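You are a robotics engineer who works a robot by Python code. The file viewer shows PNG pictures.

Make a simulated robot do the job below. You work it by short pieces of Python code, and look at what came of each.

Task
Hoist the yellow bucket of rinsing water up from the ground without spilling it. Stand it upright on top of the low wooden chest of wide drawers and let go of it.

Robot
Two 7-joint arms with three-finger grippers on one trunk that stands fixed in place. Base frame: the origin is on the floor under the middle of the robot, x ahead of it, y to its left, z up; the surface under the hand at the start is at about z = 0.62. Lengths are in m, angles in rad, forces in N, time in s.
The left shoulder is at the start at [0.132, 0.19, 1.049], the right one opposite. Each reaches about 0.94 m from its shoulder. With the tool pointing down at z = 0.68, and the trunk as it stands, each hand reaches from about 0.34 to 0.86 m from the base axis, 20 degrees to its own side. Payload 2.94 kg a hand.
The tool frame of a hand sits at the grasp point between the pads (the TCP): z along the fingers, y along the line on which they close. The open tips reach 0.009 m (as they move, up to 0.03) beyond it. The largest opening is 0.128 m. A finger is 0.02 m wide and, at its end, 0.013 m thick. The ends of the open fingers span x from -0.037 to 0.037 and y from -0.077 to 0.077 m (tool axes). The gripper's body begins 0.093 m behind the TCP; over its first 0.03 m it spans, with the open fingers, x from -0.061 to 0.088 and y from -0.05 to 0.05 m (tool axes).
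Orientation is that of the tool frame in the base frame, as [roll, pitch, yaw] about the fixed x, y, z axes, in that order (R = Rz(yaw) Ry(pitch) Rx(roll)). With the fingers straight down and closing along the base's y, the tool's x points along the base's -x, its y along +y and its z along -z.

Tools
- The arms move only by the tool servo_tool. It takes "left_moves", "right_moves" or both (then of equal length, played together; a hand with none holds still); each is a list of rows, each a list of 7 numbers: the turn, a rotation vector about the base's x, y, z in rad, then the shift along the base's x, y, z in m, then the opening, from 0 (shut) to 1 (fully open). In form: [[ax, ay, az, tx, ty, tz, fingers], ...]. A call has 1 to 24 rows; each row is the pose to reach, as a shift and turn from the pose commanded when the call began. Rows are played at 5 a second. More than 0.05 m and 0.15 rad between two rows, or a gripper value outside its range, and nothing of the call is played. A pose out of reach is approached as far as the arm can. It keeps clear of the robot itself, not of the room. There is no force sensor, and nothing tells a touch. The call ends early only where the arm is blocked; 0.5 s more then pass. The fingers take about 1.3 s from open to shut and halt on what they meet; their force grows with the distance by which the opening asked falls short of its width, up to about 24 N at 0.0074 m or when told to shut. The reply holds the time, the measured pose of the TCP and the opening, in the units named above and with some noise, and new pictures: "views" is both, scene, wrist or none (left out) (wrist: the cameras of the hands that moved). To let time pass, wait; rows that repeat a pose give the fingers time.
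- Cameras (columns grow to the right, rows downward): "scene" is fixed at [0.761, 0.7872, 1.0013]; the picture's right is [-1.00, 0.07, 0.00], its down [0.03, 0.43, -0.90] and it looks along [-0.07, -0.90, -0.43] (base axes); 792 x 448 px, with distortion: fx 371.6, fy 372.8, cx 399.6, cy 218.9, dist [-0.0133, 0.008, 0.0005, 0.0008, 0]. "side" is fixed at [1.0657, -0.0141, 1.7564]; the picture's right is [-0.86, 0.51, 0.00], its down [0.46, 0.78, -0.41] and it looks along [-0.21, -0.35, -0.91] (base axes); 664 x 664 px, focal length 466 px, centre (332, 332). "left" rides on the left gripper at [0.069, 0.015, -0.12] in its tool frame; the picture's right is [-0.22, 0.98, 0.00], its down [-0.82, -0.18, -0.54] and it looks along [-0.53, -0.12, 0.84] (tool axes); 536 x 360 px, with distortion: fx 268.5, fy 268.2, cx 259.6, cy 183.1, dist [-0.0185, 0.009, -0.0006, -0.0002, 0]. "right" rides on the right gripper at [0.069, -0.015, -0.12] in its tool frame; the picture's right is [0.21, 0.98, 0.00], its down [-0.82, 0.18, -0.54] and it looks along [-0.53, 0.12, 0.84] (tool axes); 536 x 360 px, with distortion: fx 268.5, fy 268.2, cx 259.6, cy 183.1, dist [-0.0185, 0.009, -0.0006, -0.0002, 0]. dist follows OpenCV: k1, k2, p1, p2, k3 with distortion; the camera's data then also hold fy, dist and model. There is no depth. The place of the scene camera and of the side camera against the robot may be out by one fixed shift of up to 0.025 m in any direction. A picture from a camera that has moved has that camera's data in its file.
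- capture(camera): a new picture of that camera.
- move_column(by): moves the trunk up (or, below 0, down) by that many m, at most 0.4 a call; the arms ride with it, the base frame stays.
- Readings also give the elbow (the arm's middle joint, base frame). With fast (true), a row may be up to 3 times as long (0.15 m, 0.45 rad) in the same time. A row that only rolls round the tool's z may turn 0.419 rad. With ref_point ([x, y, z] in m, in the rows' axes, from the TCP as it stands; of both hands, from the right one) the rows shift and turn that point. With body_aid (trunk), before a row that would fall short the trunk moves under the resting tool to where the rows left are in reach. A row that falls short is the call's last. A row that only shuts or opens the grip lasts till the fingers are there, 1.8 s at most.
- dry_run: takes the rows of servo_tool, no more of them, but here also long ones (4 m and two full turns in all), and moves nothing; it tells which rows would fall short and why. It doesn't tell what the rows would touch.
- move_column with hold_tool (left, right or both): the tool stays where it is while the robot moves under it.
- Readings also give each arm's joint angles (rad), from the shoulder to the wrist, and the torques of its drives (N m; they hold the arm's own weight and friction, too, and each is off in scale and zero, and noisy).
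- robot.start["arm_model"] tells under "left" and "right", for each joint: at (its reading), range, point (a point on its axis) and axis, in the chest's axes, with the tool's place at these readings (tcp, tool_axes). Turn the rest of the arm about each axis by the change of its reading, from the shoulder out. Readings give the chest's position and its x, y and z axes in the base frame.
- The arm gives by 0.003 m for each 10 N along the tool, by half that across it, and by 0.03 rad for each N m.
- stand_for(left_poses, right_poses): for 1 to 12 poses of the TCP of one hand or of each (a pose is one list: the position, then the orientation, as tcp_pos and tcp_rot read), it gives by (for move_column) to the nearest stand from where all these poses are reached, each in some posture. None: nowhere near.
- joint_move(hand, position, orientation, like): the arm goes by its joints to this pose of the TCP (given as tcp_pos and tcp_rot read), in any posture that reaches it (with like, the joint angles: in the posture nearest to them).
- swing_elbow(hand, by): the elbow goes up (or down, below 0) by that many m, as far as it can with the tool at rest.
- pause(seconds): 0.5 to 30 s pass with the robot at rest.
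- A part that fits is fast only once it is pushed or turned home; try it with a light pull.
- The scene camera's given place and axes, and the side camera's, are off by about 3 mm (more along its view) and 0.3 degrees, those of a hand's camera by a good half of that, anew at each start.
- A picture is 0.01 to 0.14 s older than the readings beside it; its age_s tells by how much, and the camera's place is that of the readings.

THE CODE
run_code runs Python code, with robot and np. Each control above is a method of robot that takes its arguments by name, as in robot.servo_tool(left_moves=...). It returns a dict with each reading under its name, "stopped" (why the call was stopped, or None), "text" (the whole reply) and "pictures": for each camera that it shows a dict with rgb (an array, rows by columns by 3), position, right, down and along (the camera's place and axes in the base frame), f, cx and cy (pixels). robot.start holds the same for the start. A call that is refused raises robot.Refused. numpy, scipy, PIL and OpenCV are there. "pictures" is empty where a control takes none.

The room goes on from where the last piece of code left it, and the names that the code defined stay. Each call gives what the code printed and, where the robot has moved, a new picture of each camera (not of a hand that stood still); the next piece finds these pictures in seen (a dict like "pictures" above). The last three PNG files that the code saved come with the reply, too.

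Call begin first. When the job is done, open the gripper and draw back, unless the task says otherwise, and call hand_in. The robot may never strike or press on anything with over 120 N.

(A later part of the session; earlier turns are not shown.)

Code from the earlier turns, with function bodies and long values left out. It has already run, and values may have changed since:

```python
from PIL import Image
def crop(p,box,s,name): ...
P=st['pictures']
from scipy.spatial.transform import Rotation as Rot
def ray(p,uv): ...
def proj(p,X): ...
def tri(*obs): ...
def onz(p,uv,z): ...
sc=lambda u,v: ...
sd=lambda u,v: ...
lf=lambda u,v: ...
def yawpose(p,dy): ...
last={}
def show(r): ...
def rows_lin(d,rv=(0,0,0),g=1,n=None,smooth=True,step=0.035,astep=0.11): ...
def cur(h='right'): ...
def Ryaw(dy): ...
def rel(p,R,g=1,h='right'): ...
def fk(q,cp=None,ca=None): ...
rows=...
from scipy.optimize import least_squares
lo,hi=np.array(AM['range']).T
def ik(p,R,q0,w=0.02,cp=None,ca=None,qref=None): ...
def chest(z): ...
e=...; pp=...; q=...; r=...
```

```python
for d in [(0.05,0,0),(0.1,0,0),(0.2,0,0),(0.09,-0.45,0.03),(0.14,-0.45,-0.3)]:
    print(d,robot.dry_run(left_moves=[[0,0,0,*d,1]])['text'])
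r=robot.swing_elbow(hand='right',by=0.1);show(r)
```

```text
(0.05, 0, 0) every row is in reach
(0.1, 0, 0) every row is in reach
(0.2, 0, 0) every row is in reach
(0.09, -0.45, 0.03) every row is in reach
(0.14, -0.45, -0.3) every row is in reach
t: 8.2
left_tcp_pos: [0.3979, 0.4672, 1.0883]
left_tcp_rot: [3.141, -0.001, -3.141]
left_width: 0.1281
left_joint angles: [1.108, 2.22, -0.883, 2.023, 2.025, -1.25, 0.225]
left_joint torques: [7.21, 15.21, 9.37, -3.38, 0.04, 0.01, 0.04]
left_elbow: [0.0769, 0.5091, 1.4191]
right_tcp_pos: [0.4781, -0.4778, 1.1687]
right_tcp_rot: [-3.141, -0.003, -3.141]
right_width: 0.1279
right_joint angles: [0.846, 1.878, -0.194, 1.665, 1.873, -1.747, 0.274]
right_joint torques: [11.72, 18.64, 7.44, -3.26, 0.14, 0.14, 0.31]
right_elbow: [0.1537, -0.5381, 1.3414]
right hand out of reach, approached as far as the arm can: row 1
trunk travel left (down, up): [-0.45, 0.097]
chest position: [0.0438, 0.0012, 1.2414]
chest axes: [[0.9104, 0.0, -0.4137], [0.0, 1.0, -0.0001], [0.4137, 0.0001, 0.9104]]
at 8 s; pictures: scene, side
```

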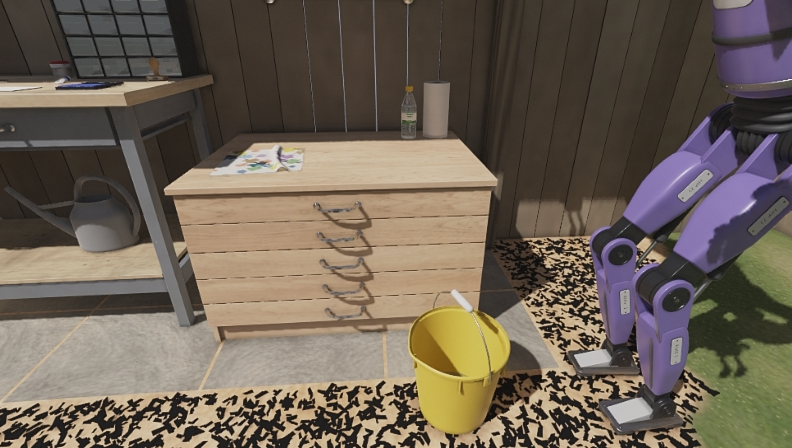

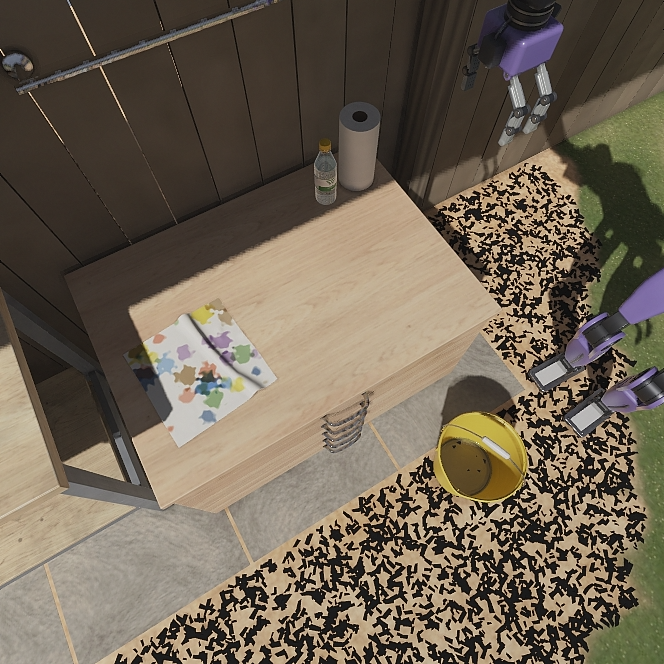

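```python
q0=np.array([0.773,1.826,-0.079,1.662,1.827,-1.796,0.29])
def track(q,pa,Ra,pb,Rb,n=12,**k):
    out=[]
    rv=(Rb*Ra.inv()).as_rotvec()
    for s in np.linspace(0,1,n+1)[1:]:
        q,e=ik(np.array(pa)+(np.array(pb)-pa)*s,Rot.from_rotvec(rv*s)*Ra,q,**k);out.append(q)
    return np.array(out),e
p0=np.array([0.4775,-0.4775,1.167])
for d,short in [((0.1,0,0),0.059),((0,0.2,0),0.087),((0.06,0.49,-0.3),0.235),((0.06,0.49,-0.1),0.387),((0.07,0.08,-0.07),0),((0.06,0.2,-0.3),0),((0.1,-0.01,-0.1),0)]:
    d=np.array(d);pb=p0+d*(1-short/np.linalg.norm(d))
    Q,e=track(q0,p0,Ryaw(0),pb,Ryaw(0));print(short,pb,Q[-1],round(e,4))
```

```text
0.059 [ 0.5185 -0.4775  1.167 ] [ 1.1088  1.6201 -0.2446  1.5437  1.6383 -1.9653  0.2825] 0.0
0.087 [ 0.4775 -0.3645  1.167 ] [ 1.1297  1.6105 -0.228   1.8927  1.7839 -1.9529  0.6697] 0.0
0.235 [ 0.5131 -0.1868  0.989 ] [ 1.2158  1.1045 -0.5938  2.0153  1.38   -1.8543  1.0469] 0.0
0.387 [ 0.4914 -0.364   1.1438] [ 1.1191  1.5683 -0.2583  1.8772  1.7268 -1.9292  0.656 ] 0.0
0 [ 0.5475 -0.3975  1.097 ] [ 1.146   1.4532 -0.3467  1.6763  1.5515 -1.9     0.4866] 0.0
0 [ 0.5375 -0.2775  0.867 ] [ 0.9588  1.1429 -0.5825  1.8149  1.2049 -1.6118  0.7316] 0.0
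0 [ 0.5775 -0.4875  1.067 ] [ 1.1285  1.4408 -0.3728  1.3902  1.4508 -1.8368  0.1888] 0.0
at 8 s; pictures: none, as the robot has not moved
```

```python
ql=np.array(last['left_joint angles']);p,R,pts,_=fk(ql);print(p,Rot.from_matrix(R).as_euler('xyz'),pts[3])
try:
    r=robot.joint_move(hand='right',position=[0.398,-0.467,1.088],orientation=[np.pi,0,np.pi],like=list(ql));show(r)
    for d in [(0.05,0,0),(0.1,0,0),(0.2,0,0),(0.09,0.45,0.03),(0.14,0.45,-0.3)]:
        print(d,robot.dry_run(right_moves=[[0,0,0,*d,1]])['text'])
except robot.Refused as ex: print(ex)
```

```text
[ 0.3983 -0.4656  1.0875] [-3.1416 -0.0009  3.1402] [ 0.0773 -0.5098  1.4188]
t: 10.0
left_tcp_pos: [0.3975, 0.4676, 1.0884]
left_tcp_rot: [3.141, -0.001, -3.141]
left_width: 0.1281
left_joint angles: [1.107, 2.22, -0.887, 2.023, 2.023, -1.246, 0.223]
left_joint torques: [6.55, 14.75, 9.22, -2.89, -0.14, 0.02, 0.14]
left_elbow: [0.0793, 0.5123, 1.4206]
right_tcp_pos: [0.3989, -0.4666, 1.087]
right_tcp_rot: [-3.141, 0.006, 3.14]
right_width: 0.1279
right_joint angles: [1.089, 2.231, -0.874, 2.028, 2.03, -1.232, 0.222]
right_joint torques: [6.97, 13.79, 5.54, -4.54, 0.15, -0.07, 0.21]
right_elbow: [0.0743, -0.5098, 1.4233]
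trunk travel left (down, up): [-0.45, 0.097]
chest position: [0.0439, 0.0005, 1.2425]
chest axes: [[0.9109, 0.0, -0.4126], [0.0, 1.0, 0.0001], [0.4126, -0.0001, 0.9109]]
(0.05, 0, 0) every row is in reach
(0.1, 0, 0) every row is in reach
(0.2, 0, 0) right hand would fall short: row 1 (row 1: the arm would meet the robot's body; short by 0.037 m and 0.0 rad; another posture of the arm reaches the last pose; with body_aid the robot looks for a place from which the rows are in reach)
(0.09, 0.45, 0.03) right hand would fall short: row 1 (row 1: the arm would meet the robot's body; short by 0.183 m and 0.0 rad; another posture of the arm reaches the last pose; with body_aid the robot looks for a place from which the rows are in reach)
(0.14, 0.45, -0.3) every row is in reach
at 10 s; pictures: scene, right, side
```

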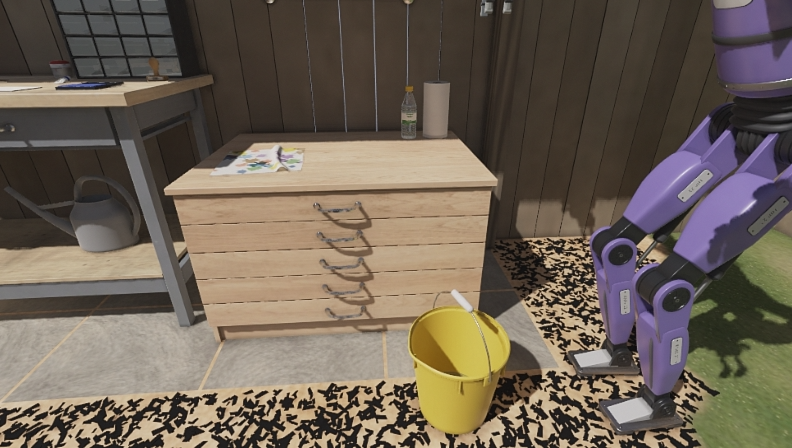

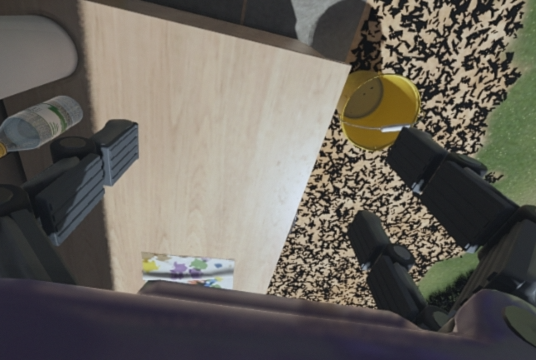

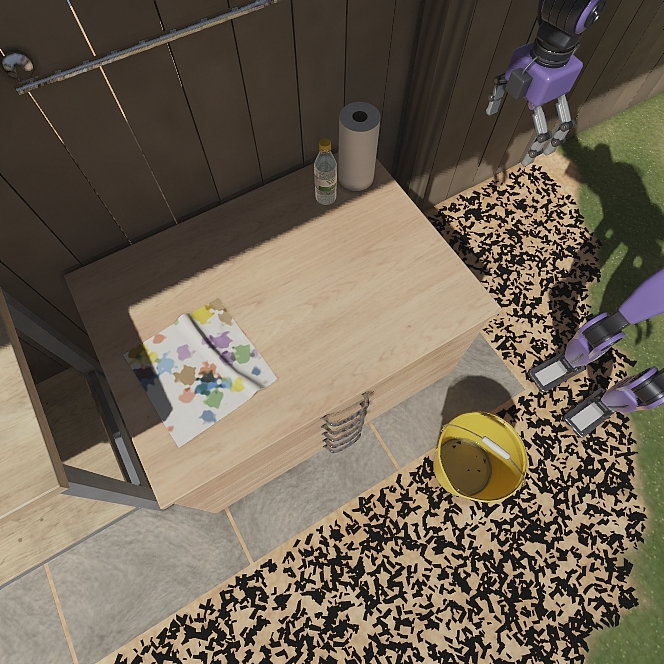

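```python
def dr(pts,dy=-70):
    rows=[rel(p,Ryaw(dy)) for p in pts]
    t=robot.dry_run(right_moves=rows)['text'];print(pts,'\n  ->',t)
A=(0.539,0.0,0.787)
dr([A,(0.539,0,0.7),(0.539,0,0.9),(0.539,0,1.0),(0.539,0,1.07),(0.55,-0.1,1.07),(0.55,-0.2,1.07),(0.55,-0.3,1.07),(0.55,-0.4,1.07),(0.55,-0.48,1.07),(0.55,-0.48,1.0)])
dr([A,(0.5,-0.08,0.8),(0.5,-0.08,0.9),(0.5,-0.08,1.0),(0.5,-0.08,1.06),(0.52,-0.2,1.06),(0.55,-0.3,1.06),(0.55,-0.4,1.06),(0.55,-0.48,1.06),(0.55,-0.48,1.0)])
q0=np.array(last['right_joint angles']);p0=cur()[0]
for d,short in [((0.2,0,0),0.037),((0.09,0.45,0.03),0.183),((0.14,0.45,-0.3),0)]:
    d=np.array(d);pb=p0+d*(1-short/np.linalg.norm(d))
    Q,e=track(q0,p0,Ryaw(0),pb,Ryaw(0));print(short,pb,Q[2::3],round(e,4))
```

```text
[(0.539, 0.0, 0.787), (0.539, 0, 0.7), (0.539, 0, 0.9), (0.539, 0, 1.0), (0.539, 0, 1.07), (0.55, -0.1, 1.07), (0.55, -0.2, 1.07), (0.55, -0.3, 1.07), (0.55, -0.4, 1.07), (0.55, -0.48, 1.07), (0.55, -0.48, 1.0)] 
  -> right hand would fall short: row 3, 4, 5, 6, 7, 8, 9, 10 (row 3: the arm would meet the robot's body; short by 0.033 m and 0.0 rad; another posture of the arm reaches the last pose; with body_aid the robot looks for a place from which the rows are in reach)
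[(0.539, 0.0, 0.787), (0.5, -0.08, 0.8), (0.5, -0.08, 0.9), (0.5, -0.08, 1.0), (0.5, -0.08, 1.06), (0.52, -0.2, 1.06), (0.55, -0.3, 1.06), (0.55, -0.4, 1.06), (0.55, -0.48, 1.06), (0.55, -0.48, 1.0)] 
  -> right hand would fall short: row 4, 5, 6, 7 (row 4: the arm would meet the robot's body; short by 0.08 m and 0.0 rad; another posture of the arm reaches the last pose; with body_aid the robot looks for a place from which the rows are in reach)
0.037 [ 0.5619 -0.4666  1.087 ] [[ 1.0842  2.0732 -0.7781  1.9085  1.9572 -1.353   0.2693]
 [ 1.128   1.9097 -0.7156  1.7857  1.8624 -1.4857  0.3002]
 [ 1.2137  1.7518 -0.6998  1.6525  1.7609 -1.6067  0.3014]
 [ 1.3155  1.6113 -0.7164  1.5049  1.665  -1.696   0.2721]] 0.0
0.183 [ 0.4531 -0.1957  1.1051] [[ 1.0952  2.1046 -0.7137  2.1196  1.9637 -1.3359  0.4707]
 [ 1.1749  1.879  -0.5975  2.1817  1.8762 -1.5201  0.7437]
 [ 1.3426  1.6147 -0.6142  2.2074  1.8072 -1.7024  0.9938]
 [ 1.5009  1.3804 -0.69    2.1901  1.7647 -1.81    1.1951]] 0.0
0 [ 0.5389 -0.0166  0.787 ] [[ 1.0985  1.8567 -0.776   2.1646  1.724  -1.326   0.6949]
 [ 1.2096  1.4177 -0.8863  2.1427  1.436  -1.4766  1.0194]
 [ 1.2884  1.0314 -1.0335  1.9541  1.2261 -1.5241  1.1682]
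 [ 1.3477  0.6771 -1.145   1.6131  1.0922 -1.4757  1.1862]] 0.0
at 10 s; pictures: scene, side
```

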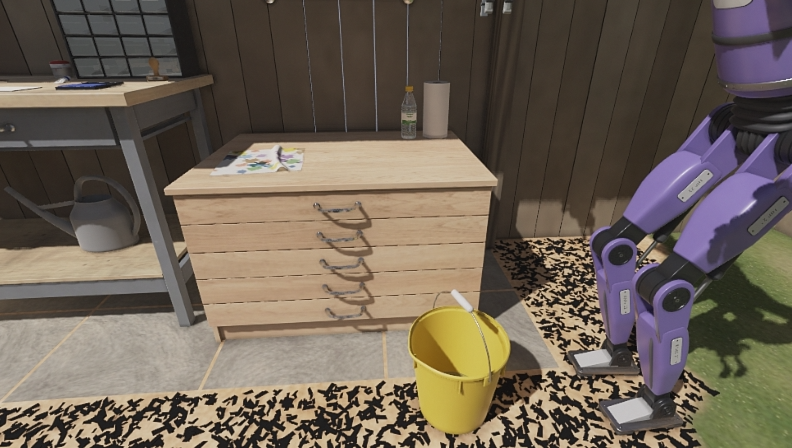

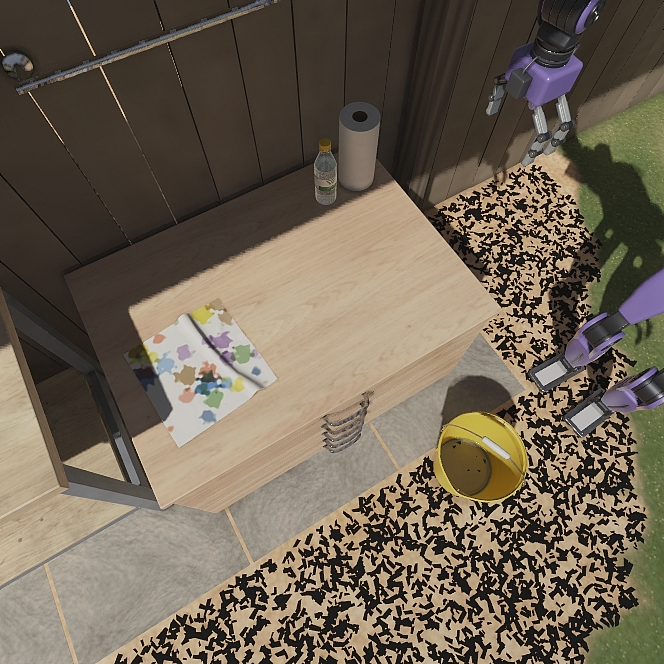

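```python
def q1min(p,R,cz):
    cp,ca=chest(cz)
    q,e=ik(np.array(p),R,np.array([1.2,0.9,-0.7,1.7,1.3,-1.7,2.0]),cp=cp,ca=ca)
    qr=q.copy();qr[0]=-3
    def f(q):
        pp,RR,_,_=fk(q,cp,ca)
        return np.r_[(pp-p)*30,Rot.from_matrix(RR@R.as_matrix().T).as_rotvec()*10,0.03*(q[0]+1)]
    l=lo+0.03;l[1]=0.1
    s=least_squares(f,np.clip(q,l+0.01,hi-0.04),bounds=(l,hi-0.03))
    return s.x,np.linalg.norm(s.fun[:6])
hd=np.array([np.cos(np.radians(110)),np.sin(np.radians(110)),0])
for tilt in (0,20,40):
    R=Rot.from_rotvec(-hd*np.radians(tilt))*Ryaw(-70);print('tilt',tilt,R.as_matrix()[:,2])
    for p,cz in [((0.54,0.012,0.385),0.85),((0.54,0.012,0.385),0.95),((0.54,0.012,0.385),1.05),((0.54,0.012,0.7),1.24),((0.54,0.0,1.05),1.34),((0.48,-0.08,1.05),1.34),((0.52,-0.25,1.05),1.34),((0.55,-0.48,1.05),1.34)]:
        q,e=q1min(p,R,cz);print(p,cz,q,round(e,3),fk(q,*chest(cz))[2][3])
```

```text
tilt 0 [ 0.  0. -1.]
(0.54, 0.012, 0.385) 0.85 [ 1.2958  0.4229 -0.548   1.8385  0.5168 -1.9771  2.1915] 0.0 [ 0.3466 -0.2426  0.5152]
(0.54, 0.012, 0.385) 0.95 [ 1.0363  0.1    -0.2898  1.5455  0.0932 -1.7761  1.7826] 0.0 [ 0.2545 -0.1638  0.5851]
(0.54, 0.012, 0.385) 1.05 [ 1.0072  0.1    -0.3716  1.1399  0.1658 -1.4336  1.8049] 0.0 [ 0.2629 -0.1646  0.6996]
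(0.54, 0.012, 0.7) 1.24 [ 0.8974  0.1    -0.3823  1.36    0.2474 -1.7312  1.833 ] 0.0 [ 0.26   -0.1748  0.9143]
(0.54, 0.0, 1.05) 1.34 [ 1.2624  0.5043 -0.6917  1.6736  1.0431 -1.9771  2.3413] 0.0 [ 0.3783 -0.2715  1.1697]
(0.48, -0.08, 1.05) 1.34 [ 1.1214  0.7341 -0.6555  1.9861  1.1643 -1.9771  2.4197] 0.0 [ 0.339  -0.3615  1.1666]
(0.52, -0.25, 1.05) 1.34 [ 0.8964  0.9321 -0.3281  1.872   1.1371 -1.9771  1.9686] 0.0 [ 0.2704 -0.4423  1.1673]
(0.55, -0.48, 1.05) 1.34 [ 0.7718  1.0517  0.      1.4282  1.015  -1.9244  1.3173] 0.0 [ 0.228  -0.4841  1.1872]
tilt 20 [ 0.3214  0.117  -0.9397]
(0.54, 0.012, 0.385) 0.85 [ 0.9481  0.1    -0.2933  2.0536 -0.0592 -1.7608  1.7375] 0.0 [ 0.2015 -0.1724  0.4647]
(0.54, 0.012, 0.385) 0.95 [ 0.8116  0.1    -0.3091  1.7658 -0.0378 -1.4442  1.7489] 0.0 [ 0.1742 -0.1844  0.5669]
(0.54, 0.012, 0.385) 1.05 [ 0.7691  0.1    -0.3537  1.3891 -0.0041 -1.127   1.7922] 0.0 [ 0.1801 -0.1868  0.6741]
(0.54, 0.012, 0.7) 1.24 [ 0.6619  0.1    -0.3785  1.6276  0.0736 -1.4515  1.7959] 0.0 [ 0.1807 -0.1947  0.8802]
(0.54, 0.0, 1.05) 1.34 [ 0.9795  0.3609 -0.4633  1.9666  0.5487 -1.9771  2.1573] 0.0 [ 0.3113 -0.2567  1.0779]
(0.48, -0.08, 1.05) 1.34 [ 0.8342  0.5947 -0.4211  2.242   0.7185 -1.9771  2.241 ] 0.0 [ 0.2699 -0.3494  1.0796]
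(0.52, -0.25, 1.05) 1.34 [ 0.6253  0.7491 -0.0001  2.105   0.8542 -1.8781  1.8045] 0.0 [ 0.2026 -0.4215  1.0861]
(0.55, -0.48, 1.05) 1.34 [ 0.4547  1.3016 -0.      1.6238  1.3534 -1.3638  1.4023] 0.0 [ 0.1396 -0.5389  1.2361]
tilt 40 [ 0.604   0.2198 -0.766 ]
(0.54, 0.012, 0.385) 0.85 [ 0.709   0.1    -0.3238  2.1494 -0.162  -1.2831  1.7032] 0.0 [ 0.1134 -0.1925  0.4638]
(0.54, 0.012, 0.385) 0.95 [ 0.6083  0.1    -0.3228  1.8339 -0.1454 -0.9758  1.7406] 0.0 [ 0.0991 -0.2001  0.5665]
(0.54, 0.012, 0.385) 1.05 [ 0.5965  0.1    -0.3542  1.4384 -0.1632 -0.677   1.8404] 0.0 [ 0.1167 -0.2001  0.6682]
(0.54, 0.012, 0.7) 1.24 [ 0.452   0.1    -0.3885  1.7339 -0.0644 -1.026   1.7787] 0.0 [ 0.104  -0.2083  0.8659]
(0.54, 0.0, 1.05) 1.34 [ 0.6612  0.1    -0.3039  2.1655  0.0773 -1.7494  1.784 ] 0.0 [ 0.2003 -0.1968  0.9986]
(0.48, -0.08, 1.05) 1.34 [ 0.4623  0.1    -0.1407  2.4113  0.14   -1.8233  1.6067] 0.0 [ 0.1316 -0.2148  0.977 ]
(0.52, -0.25, 1.05) 1.34 [ 0.3591  0.9111 -0.0002  2.2539  0.8189 -1.3362  1.8771] 0.0 [ 0.1164 -0.4769  1.1064]
(0.55, -0.48, 1.05) 1.34 [ 0.0867  1.5274 -0.      1.7239  1.6579 -0.6668  1.3071] 0.0 [ 0.0788 -0.5613  1.3083]
at 10 s; pictures: none, as the robot has not moved
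```

```python
r=robot.move_column(by=0.095);show(r)
def Rg(tilt,dy=-70):
    h=np.array([np.cos(np.radians(180+dy)),np.sin(np.radians(180+dy)),0])
    return Rot.from_rotvec(-h*np.radians(tilt))*Ryaw(dy)
def dr(pts,R):
    rows=[rel(p,R) for p in pts]
    t=robot.dry_run(right_moves=rows)['text'];print('  ->',t)
for tilt in(0,10,20):
  for mid in[(0.48,-0.08),(0.53,-0.05)]:
    print(tilt,mid)
    dr([(0.55,-0.48,1.0),(0.55,-0.48,1.06),(0.52,-0.25,1.06),(*mid,1.06),(*mid,0.9),(0.54,0.012,0.8),(*mid,0.9),(*mid,1.06),(0.52,-0.25,1.06),(0.55,-0.48,1.06),(0.55,-0.48,1.0)],Rg(tilt))
```

```text
t: 11.7
left_tcp_pos: [0.3993, 0.4654, 1.1792]
left_tcp_rot: [-3.138, -0.002, -3.141]
left_width: 0.1281
left_joint angles: [0.798, 1.84, -0.682, 1.85, 1.833, -1.48, 0.321]
left_joint torques: [11.63, 16.37, 10.52, -1.11, 0.04, -0.07, 0.13]
left_elbow: [0.071, 0.5443, 1.4414]
right_tcp_pos: [0.3999, -0.4673, 1.1801]
right_tcp_rot: [-3.142, -0.005, 3.141]
right_width: 0.1279
right_joint angles: [0.761, 1.831, -0.637, 1.848, 1.824, -1.496, 0.328]
right_joint torques: [12.67, 15.38, 7.07, -3.01, 0.05, 0.03, 0.31]
right_elbow: [0.0722, -0.5464, 1.4392]
trunk travel left (down, up): [-0.545, 0.002]
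chest position: [-0.0157, -0.0005, 1.3407]
chest axes: [[0.9926, -0.0001, -0.1211], [0.0001, 1.0, 0.0001], [0.1211, -0.0001, 0.9926]]
0 (0.48, -0.08)
  -> every row is in reach
0 (0.53, -0.05)
  -> every row is in reach
10 (0.48, -0.08)
  -> every row is in reach
10 (0.53, -0.05)
  -> every row is in reach
20 (0.48, -0.08)
  -> every row is in reach
20 (0.53, -0.05)
  -> every row is in reach
at 12 s; pictures: scene, right, left, side
```

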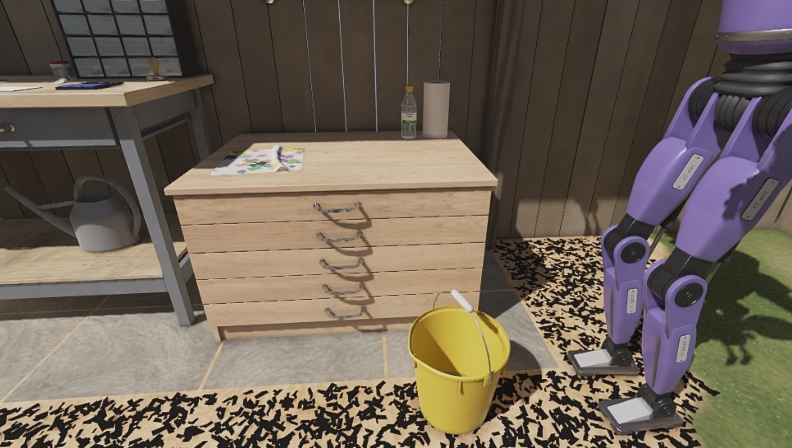

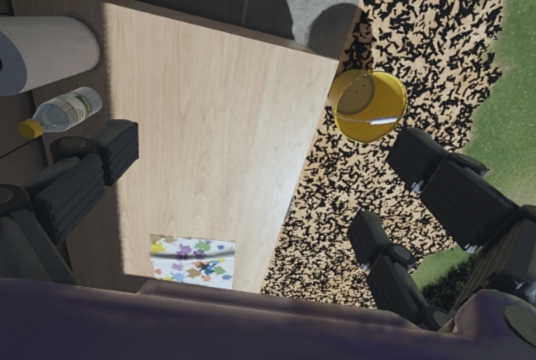

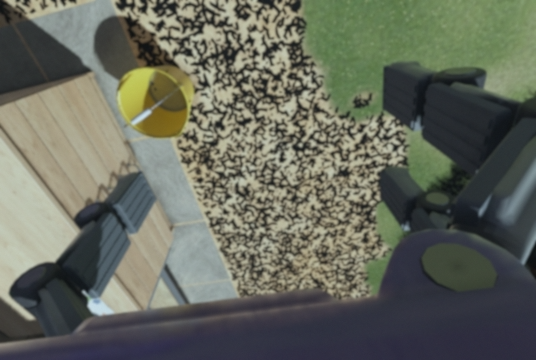

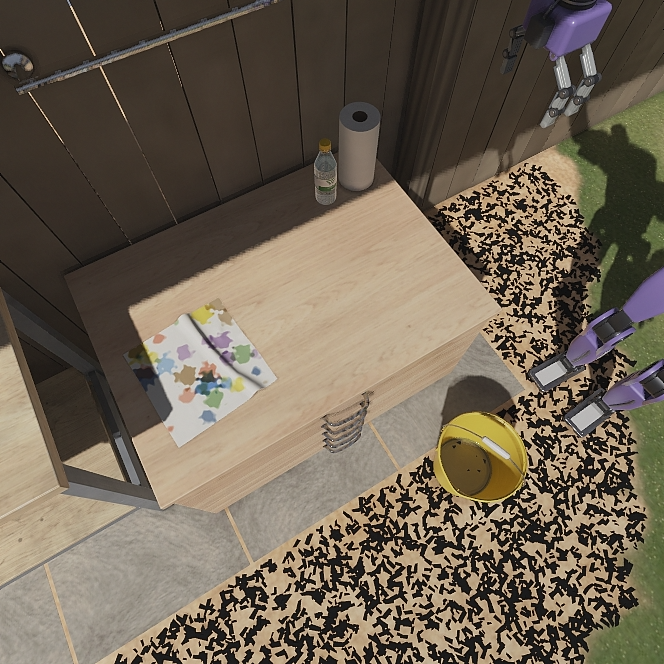

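```python
def brief(r,h='right'):
    last.update({k:v for k,v in r.items() if k!='pictures'})
    extra=[l for l in r['text'].split('\n') if not l.startswith(('left','right_','chest','t:','trunk'))]
    print('t',r['t'],'pos',r[h+'_tcp_pos'],'rot',r[h+'_tcp_rot'],'w',r[h+'_width'],'q',r[h+'_joint angles'],'tau',r[h+'_joint torques'],'elb',r[h+'_elbow'],'chest',r['chest position'],'stop',r['stopped'],extra)
def go(p,R,g=1,n=None,views='wrist',**k):
    row=rel(p,R,g)
    r=robot.servo_tool(right_moves=rows_lin(row[3:6],row[:3],g,n=n,step=0.03,astep=0.09),views=views,**k);brief(r);return r
W=[]
r=go((0.55,-0.48,1.06),Rg(0));W.append(r['pictures']['right'])
r=go((0.53,-0.05,1.06),Rg(0));W.append(r['pictures']['right'])
r=go((0.54,0.012,0.8),Rg(0));W.append(r['pictures']['right'])
for i in range(2): Image.fromarray(W[i]['rgb']).save(f'w{i}.png')
```

```text
t 15.7 pos [0.5482, -0.4799, 1.0635] rot [-3.14, 0.005, 1.922] w 0.1279 q [0.963, 1.283, -0.768, 1.278, 1.452, -1.567, 1.389] tau [22.08, 15.25, 6.75, 0.81, -0.1, 0.14, 0.24] elb [0.2093, -0.5069, 1.3074] chest [-0.0159, 0.0003, 1.3408] stop None ["right joints allow a turn about the tool's z of: [1.571, -4.363]"]
t 20.0 pos [0.5292, -0.0488, 1.0599] rot [-3.14, 0.002, 1.924] w 0.1279 q [1.234, 0.679, -0.934, 1.63, 1.276, -1.752, 2.313] tau [25.68, 5.82, 7.52, 2.53, -0.2, 0.14, 0.4] elb [0.3483, -0.3276, 1.2486] chest [-0.0159, 0.0002, 1.3401] stop None ["right joints allow a turn about the tool's z of: [0.698, -5.236]"]
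t 22.6 pos [0.54, 0.0132, 0.7993] rot [3.14, -0.001, 1.914] w 0.1279 q [1.051, 0.323, -1.141, 1.065, 1.002, -1.321, 2.142] tau [24.99, 1.93, 4.26, 4.6, -0.16, 0.24, 0.36] elb [0.3257, -0.2282, 1.1362] chest [-0.0134, -0.0001, 1.3395] stop None ["right joints allow a turn about the tool's z of: [1.571, -5.236]"]
at 23 s; pictures: scene, right, side, w0.png, w1.png
```

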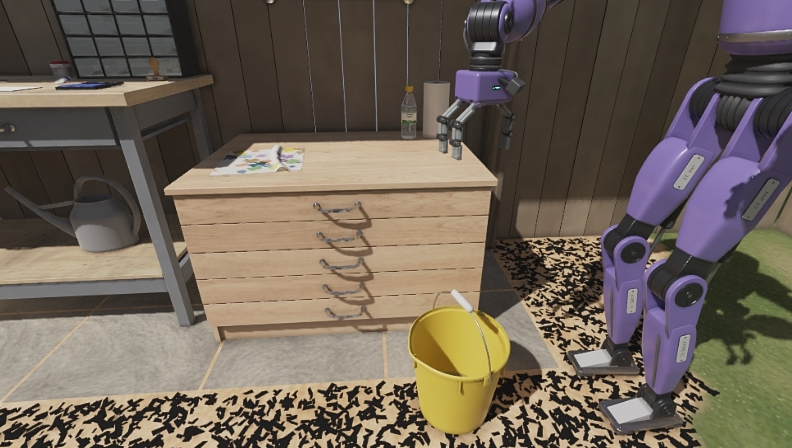

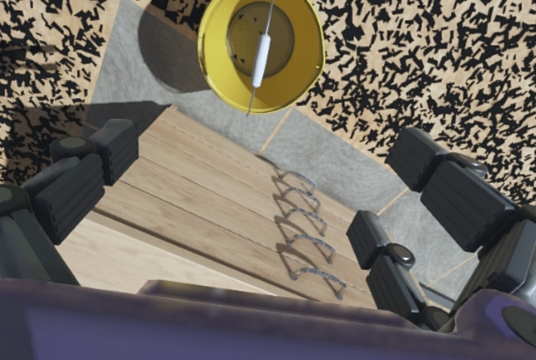

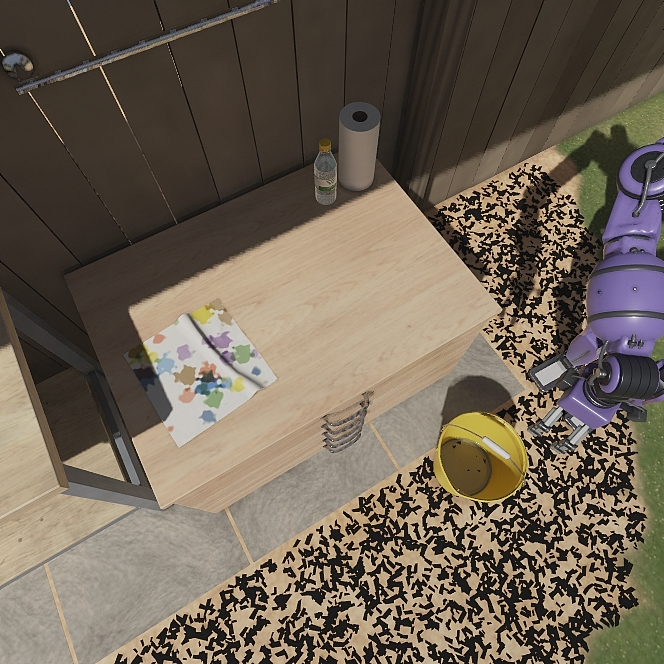

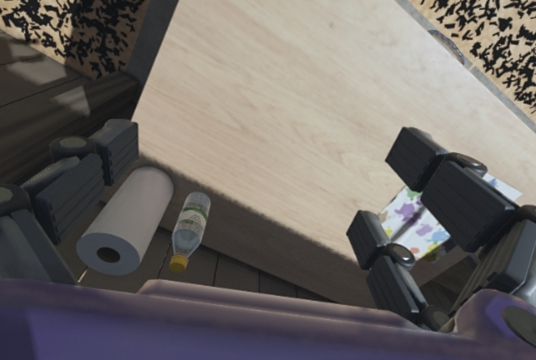

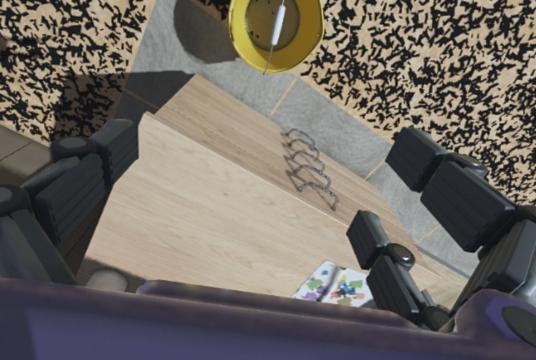

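```python
r=robot.move_column(by=-0.12);brief(r)
r=robot.move_column(by=-0.13);brief(r)
W.append(robot.capture(camera='right')['pictures']['right'])
```

```text
t 24.6 pos [0.5405, 0.0108, 0.682] rot [3.139, -0.004, 1.914] w 0.1279 q [0.986, 0.253, -0.562, 1.408, 0.459, -1.695, 2.0] tau [20.24, -2.14, 1.16, 8.32, -0.18, 0.22, 0.36] elb [0.2893, -0.2165, 0.9] chest [0.0505, -0.0002, 1.2173] stop None []
t 26.8 pos [0.5412, 0.0123, 0.5514] rot [3.142, -0.002, 1.913] w 0.1279 q [0.956, 0.002, -0.202, 1.48, 0.026, -1.798, 1.695] tau [18.01, -4.87, -3.03, 9.1, -0.1, 0.12, 0.31] elb [0.2401, -0.1398, 0.743] chest [0.0754, -0.0003, 1.0929] stop None []
at 27 s; pictures: scene, right, left, side
```

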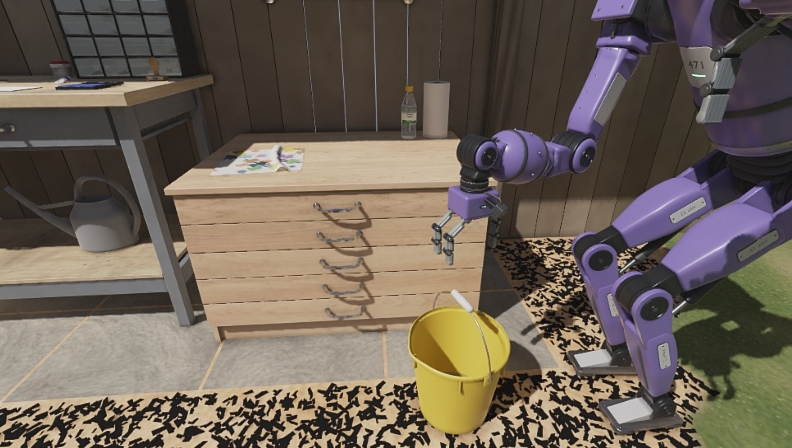

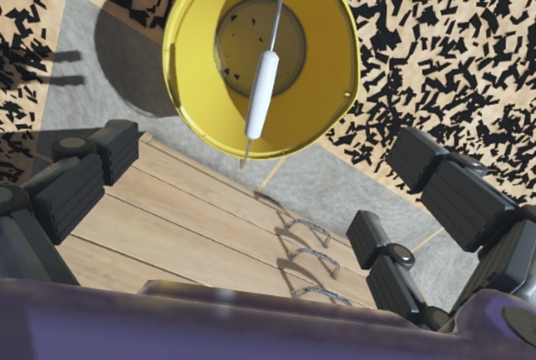

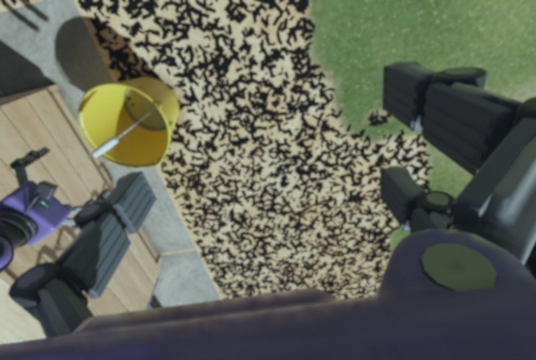

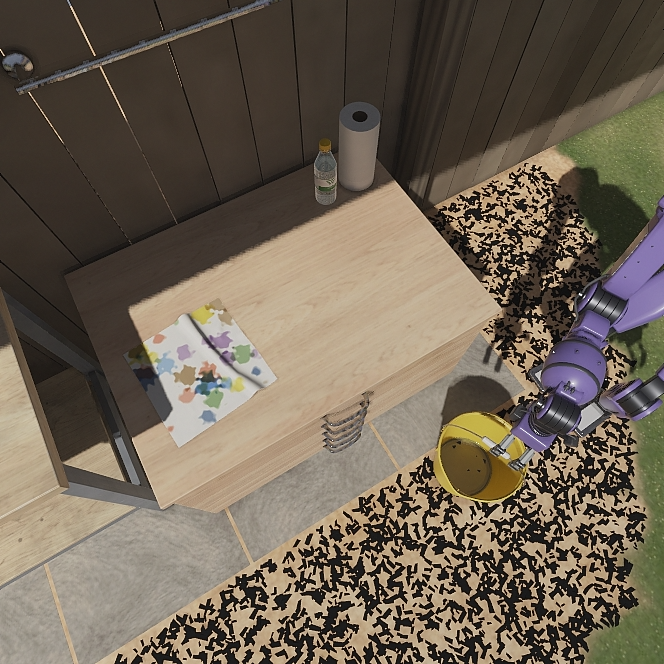

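```python
dr([(0.54,0.012,0.45),(0.54,0.012,0.37)],Rg(0))
ty=Rg(0).as_matrix()[:,1];tx=Rg(0).as_matrix()[:,0];print(tx,ty)
c=np.array([0.54,0.012,0.50])
V=[]
for off in (0.07*ty+0.03*tx,-0.07*ty+0.03*tx,0*tx):
    r=go(c+off,Rg(0),views='none');robot.pause(seconds=0.5)
    V.append(robot.capture(camera='right')['pictures']['right'])
for i in range(3): crop(V[i],(130,0,400,240),4,f'v{i}.png')
```

```text
-> every row is in reach
[-0.342   0.9397  0.    ] [0.9397 0.342  0.    ]
t 27.9 pos [0.5895, 0.059, 0.5002] rot [-3.14, 0.0, 1.915] w 0.1279 q [1.15, -0.07, -0.15, 1.038, -0.003, -1.552, 1.712] tau [21.57, -4.84, -3.61, 9.29, -0.09, 0.18, 0.29] elb [0.2934, -0.0984, 0.7803] chest [0.0754, -0.0003, 1.0924] stop None ["right hand out of reach, approached as far as the arm can: row 4 (row 4: the arm would meet the robot's body; short by 0.007 m and 0.0 rad)", "right joints allow a turn about the tool's z of: [1.222, 0.0]"]
t 30.0 pos [0.4645, 0.0163, 0.5008] rot [3.137, 0.0, 1.924] w 0.1279 q [0.742, -0.059, -0.255, 1.583, -0.08, -1.712, 1.676] tau [14.03, -7.94, -3.78, 9.05, -0.05, 0.06, 0.27] elb [0.1625, -0.1364, 0.7209] chest [0.0755, -0.0001, 1.0924] stop None ["right joints allow a turn about the tool's z of: [1.222, -3.142]"]
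t 31.7 pos [0.5409, 0.0111, 0.5026] rot [-3.139, -0.002, 1.923] w 0.1279 q [0.944, -0.03, -0.168, 1.342, -0.016, -1.656, 1.651] tau [17.43, -5.25, -3.3, 9.46, -0.16, 0.19, 0.34] elb [0.2334, -0.1285, 0.743] chest [0.0754, -0.0002, 1.0931] stop None ["right joints allow a turn about the tool's z of: [1.571, -2.443]"]
at 32 s; pictures: scene, right, side, v0.png, v1.png, v2.png
```

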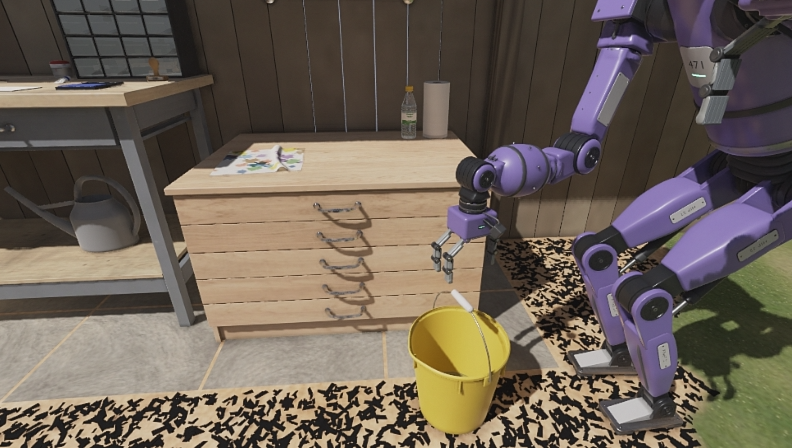

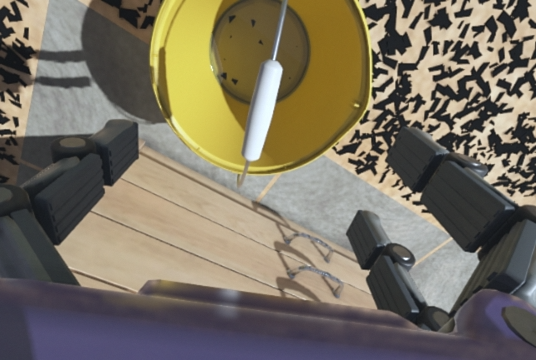

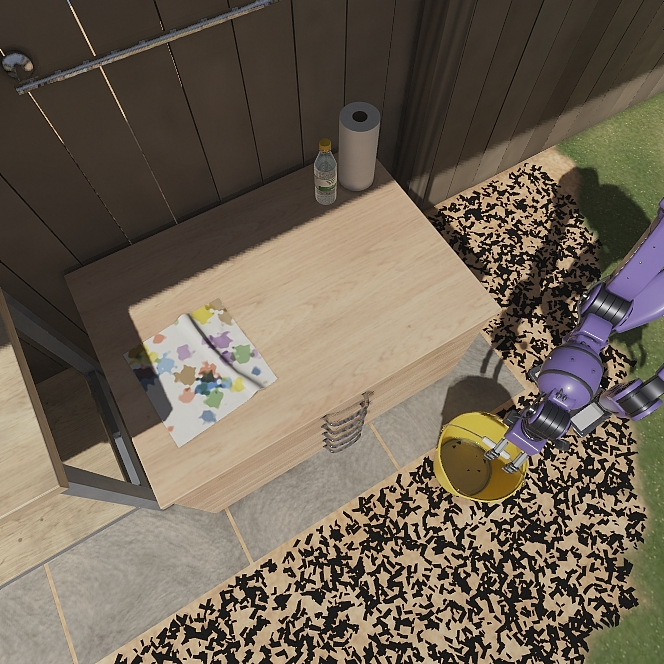

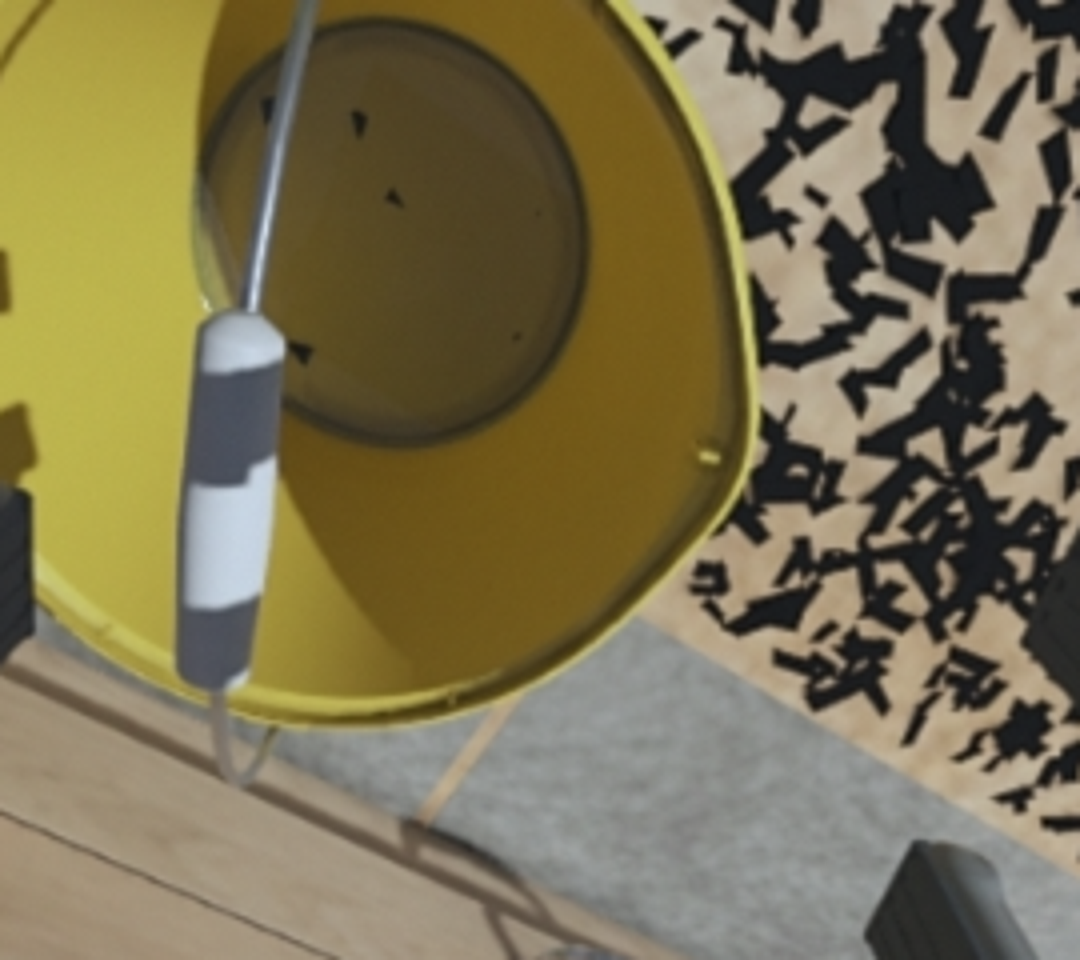

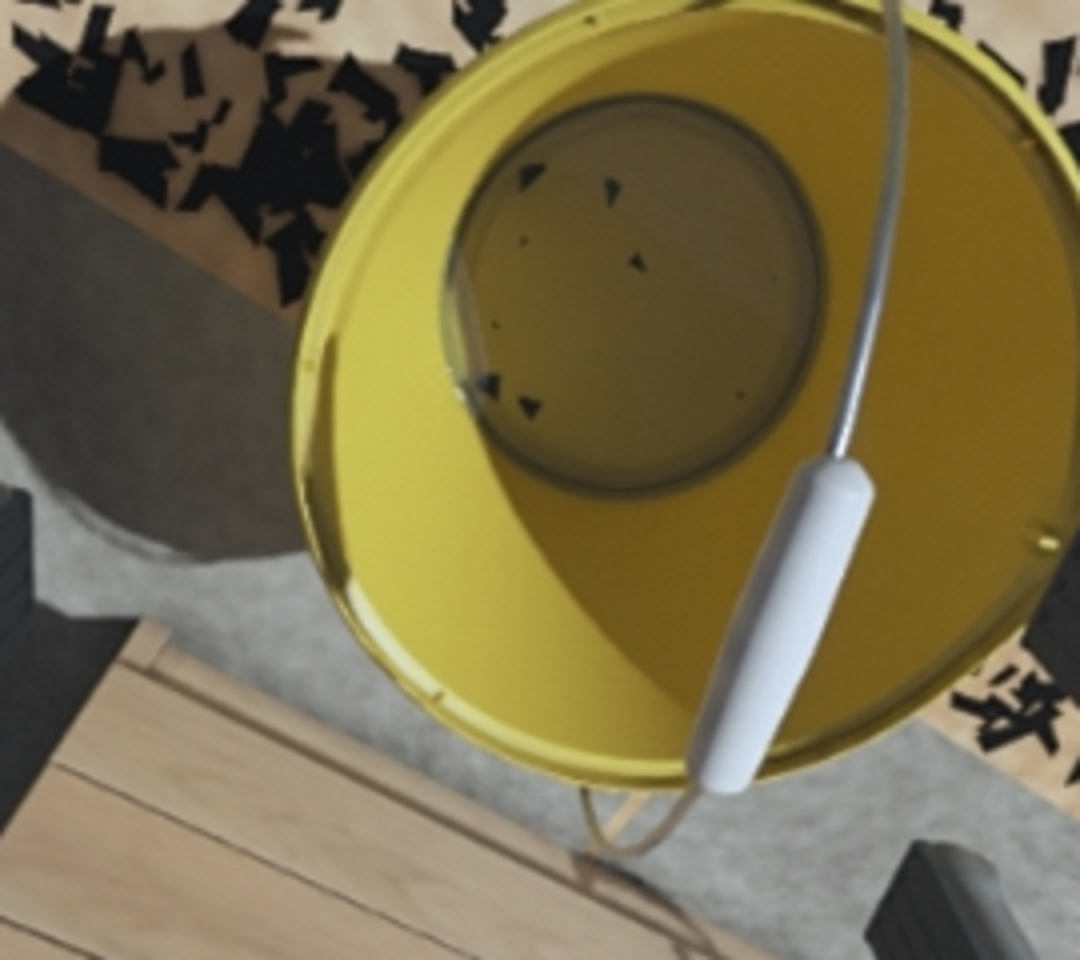

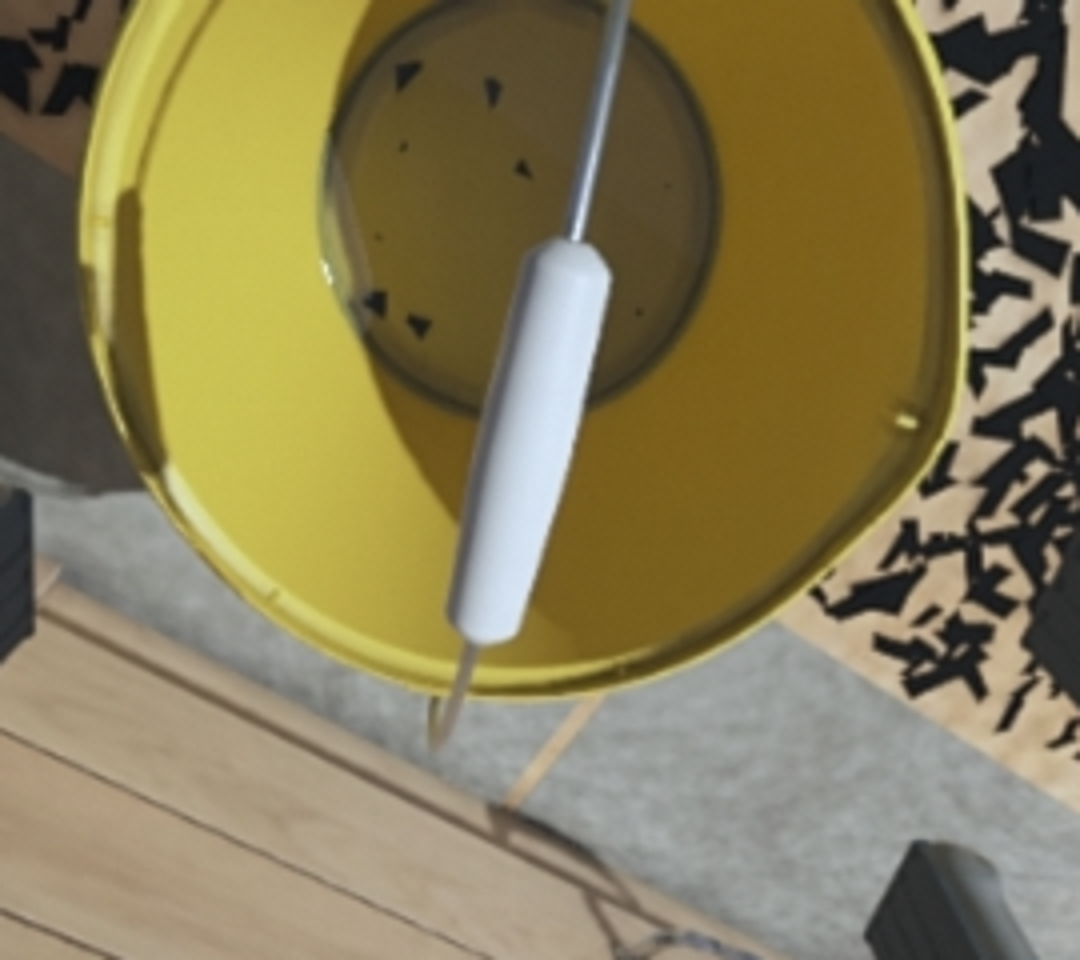

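```python
vv=lambda i,u,v:(V[i],(130+u/4,v/4))
e2=tri(vv(0,243,314),vv(1,838,460),vv(2,570,242));e1=tri(vv(0,212,685),vv(1,720,786),vv(2,483,636))
print(e1,e2);hc=(e1[0]+e2[0])/2;d=e2[0]-e1[0];print(hc,np.linalg.norm(d),np.degrees(np.arctan2(d[1],d[0])))
print('speck',tri(vv(0,394,197),vv(1,637,262),vv(2,522,168)),tri(vv(0,359,123),vv(1,612,190),vv(2,493,91)),tri(vv(0,301,351),vv(1,530,407),vv(2,419,325)))
print('rim mark',tri(vv(0,452,700),vv(2,622,670)),tri(vv(1,438,698),vv(2,271,596),vv(0,102,632)))
print('width',np.linalg.norm(onz(*vv(2,479,430),hc[2])-onz(*vv(2,576,450),hc[2])))
def circ(X):
    X=np.array(X)[:,:2];A=np.c_[2*X,np.ones(len(X))];s=np.linalg.lstsq(A,(X**2).sum(1),rcond=None)[0];return s[:2],np.sqrt(s[2]+s[:2]@s[:2])
for z in (0.04,0.05,0.06):
    print('water',z,circ([onz(*vv(1,u,v),z) for u,v in [(640,92),(828,280),(625,500),(441,310),(500,145),(780,150),(775,435),(490,445)]]),circ([onz(*vv(0,u,v),z) for u,v in [(385,15),(591,240),(400,449),(192,220),(530,75),(535,390),(290,415)]]))
for z in (0.25,0.26,0.27):
    print('rim',z,circ([onz(*vv(1,u,v),z) for u,v in [(292,420),(340,620),(480,750),(660,792),(400,125),(560,10),(320,260),(990,55)]]),circ([onz(*vv(2,u,v),z) for u,v in [(80,230),(130,470),(300,645),(520,700),(130,0),(915,0)]]))
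# chest corner from wrist pictures
print(tri((W[1],(145,112)),(P['right'],(400,26))), tri((W[1],(145,112)),(P['right'],(400,26)),(P['left'],(41,36))))
```

```text
(array([ 0.5578, -0.0315,  0.397 ]), [0.0004, 0.0007, 0.0009]) (array([0.528 , 0.0491, 0.3914]), [0.0003, 0.0007, 0.0009])
[0.5429 0.0088 0.3942] 0.08610216262393618 110.23062612839955
speck (array([0.5316, 0.0293, 0.0173]), [0.0005, 0.0006, 0.001]) (array([0.5013, 0.0496, 0.0173]), [0.001, 0.0009, 0.0015]) (array([ 0.5254, -0.0637,  0.0195]), [0.0006, 0.0008, 0.0014])
rim mark (array([ 0.6398, -0.0713,  0.2747]), [0.0, 0.0]) (array([ 0.5174, -0.122 ,  0.2618]), [0.0008, 0.0015, 0.0007])
width 0.02114061302528273
water 0.04 (array([0.5405, 0.0089]), np.float64(0.10074516806176416)) (array([0.5433, 0.0099]), np.float64(0.10011209347547705))
water 0.05 (array([0.5386, 0.01  ]), np.float64(0.09901415142840059)) (array([0.5434, 0.0117]), np.float64(0.0983857252486201))
water 0.06 (array([0.5366, 0.0112]), np.float64(0.09728313479503811)) (array([0.5436, 0.0136]), np.float64(0.0966593570217624))
rim 0.25 (array([0.5485, 0.004 ]), np.float64(0.1445566077915902)) (array([0.5462, 0.0054]), np.float64(0.1444370541778725))
rim 0.26 (array([0.5453, 0.0059]), np.float64(0.14067067747461062)) (array([0.545 , 0.0071]), np.float64(0.14053651261217245))
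rim 0.27 (array([0.542 , 0.0078]), np.float64(0.13678474715763253)) (array([0.5438, 0.0089]), np.float64(0.13663597104647324))
(array([ 0.3795, -0.2783,  0.6108]), [0.0014, 0.0014]) (array([ 0.3802, -0.2777,  0.6089]), [0.0016, 0.0022, 0.0022])
at 32 s; pictures: none, as the robot has not moved
```

```python
r=go((0.543,0.009,0.47),Rg(0),g=0.5,n=6,views='none')
r=go((0.543,0.009,0.392),Rg(0),g=0.5,n=10)
crop(robot.capture(camera='scene')['pictures']['scene'],(390,200,550,380),6,'a.png')
```

```text
t 33.8 pos [0.5419, 0.0097, 0.4686] rot [3.136, 0.002, 1.918] w 0.0639 q [0.946, -0.031, -0.162, 1.241, -0.024, -1.55, 1.655] tau [17.62, -5.26, -3.02, 9.44, -0.01, 0.17, 0.25] elb [0.2386, -0.1302, 0.7433] chest [0.0753, -0.0001, 1.0931] stop None ["right joints allow a turn about the tool's z of: [1.571, -2.618]"]
t 36.1 pos [0.5432, 0.0082, 0.3908] rot [3.138, 0.001, 1.918] w 0.0639 q [1.014, -0.035, -0.138, 0.913, -0.019, -1.29, 1.656] tau [18.58, -4.98, -3.03, 8.92, -0.05, 0.1, 0.29] elb [0.2596, -0.122, 0.7527] chest [0.0754, -0.0001, 1.0931] stop None ["right joints allow a turn about the tool's z of: [1.571, -2.618]"]
at 36 s; pictures: scene, right, side, a.png
```

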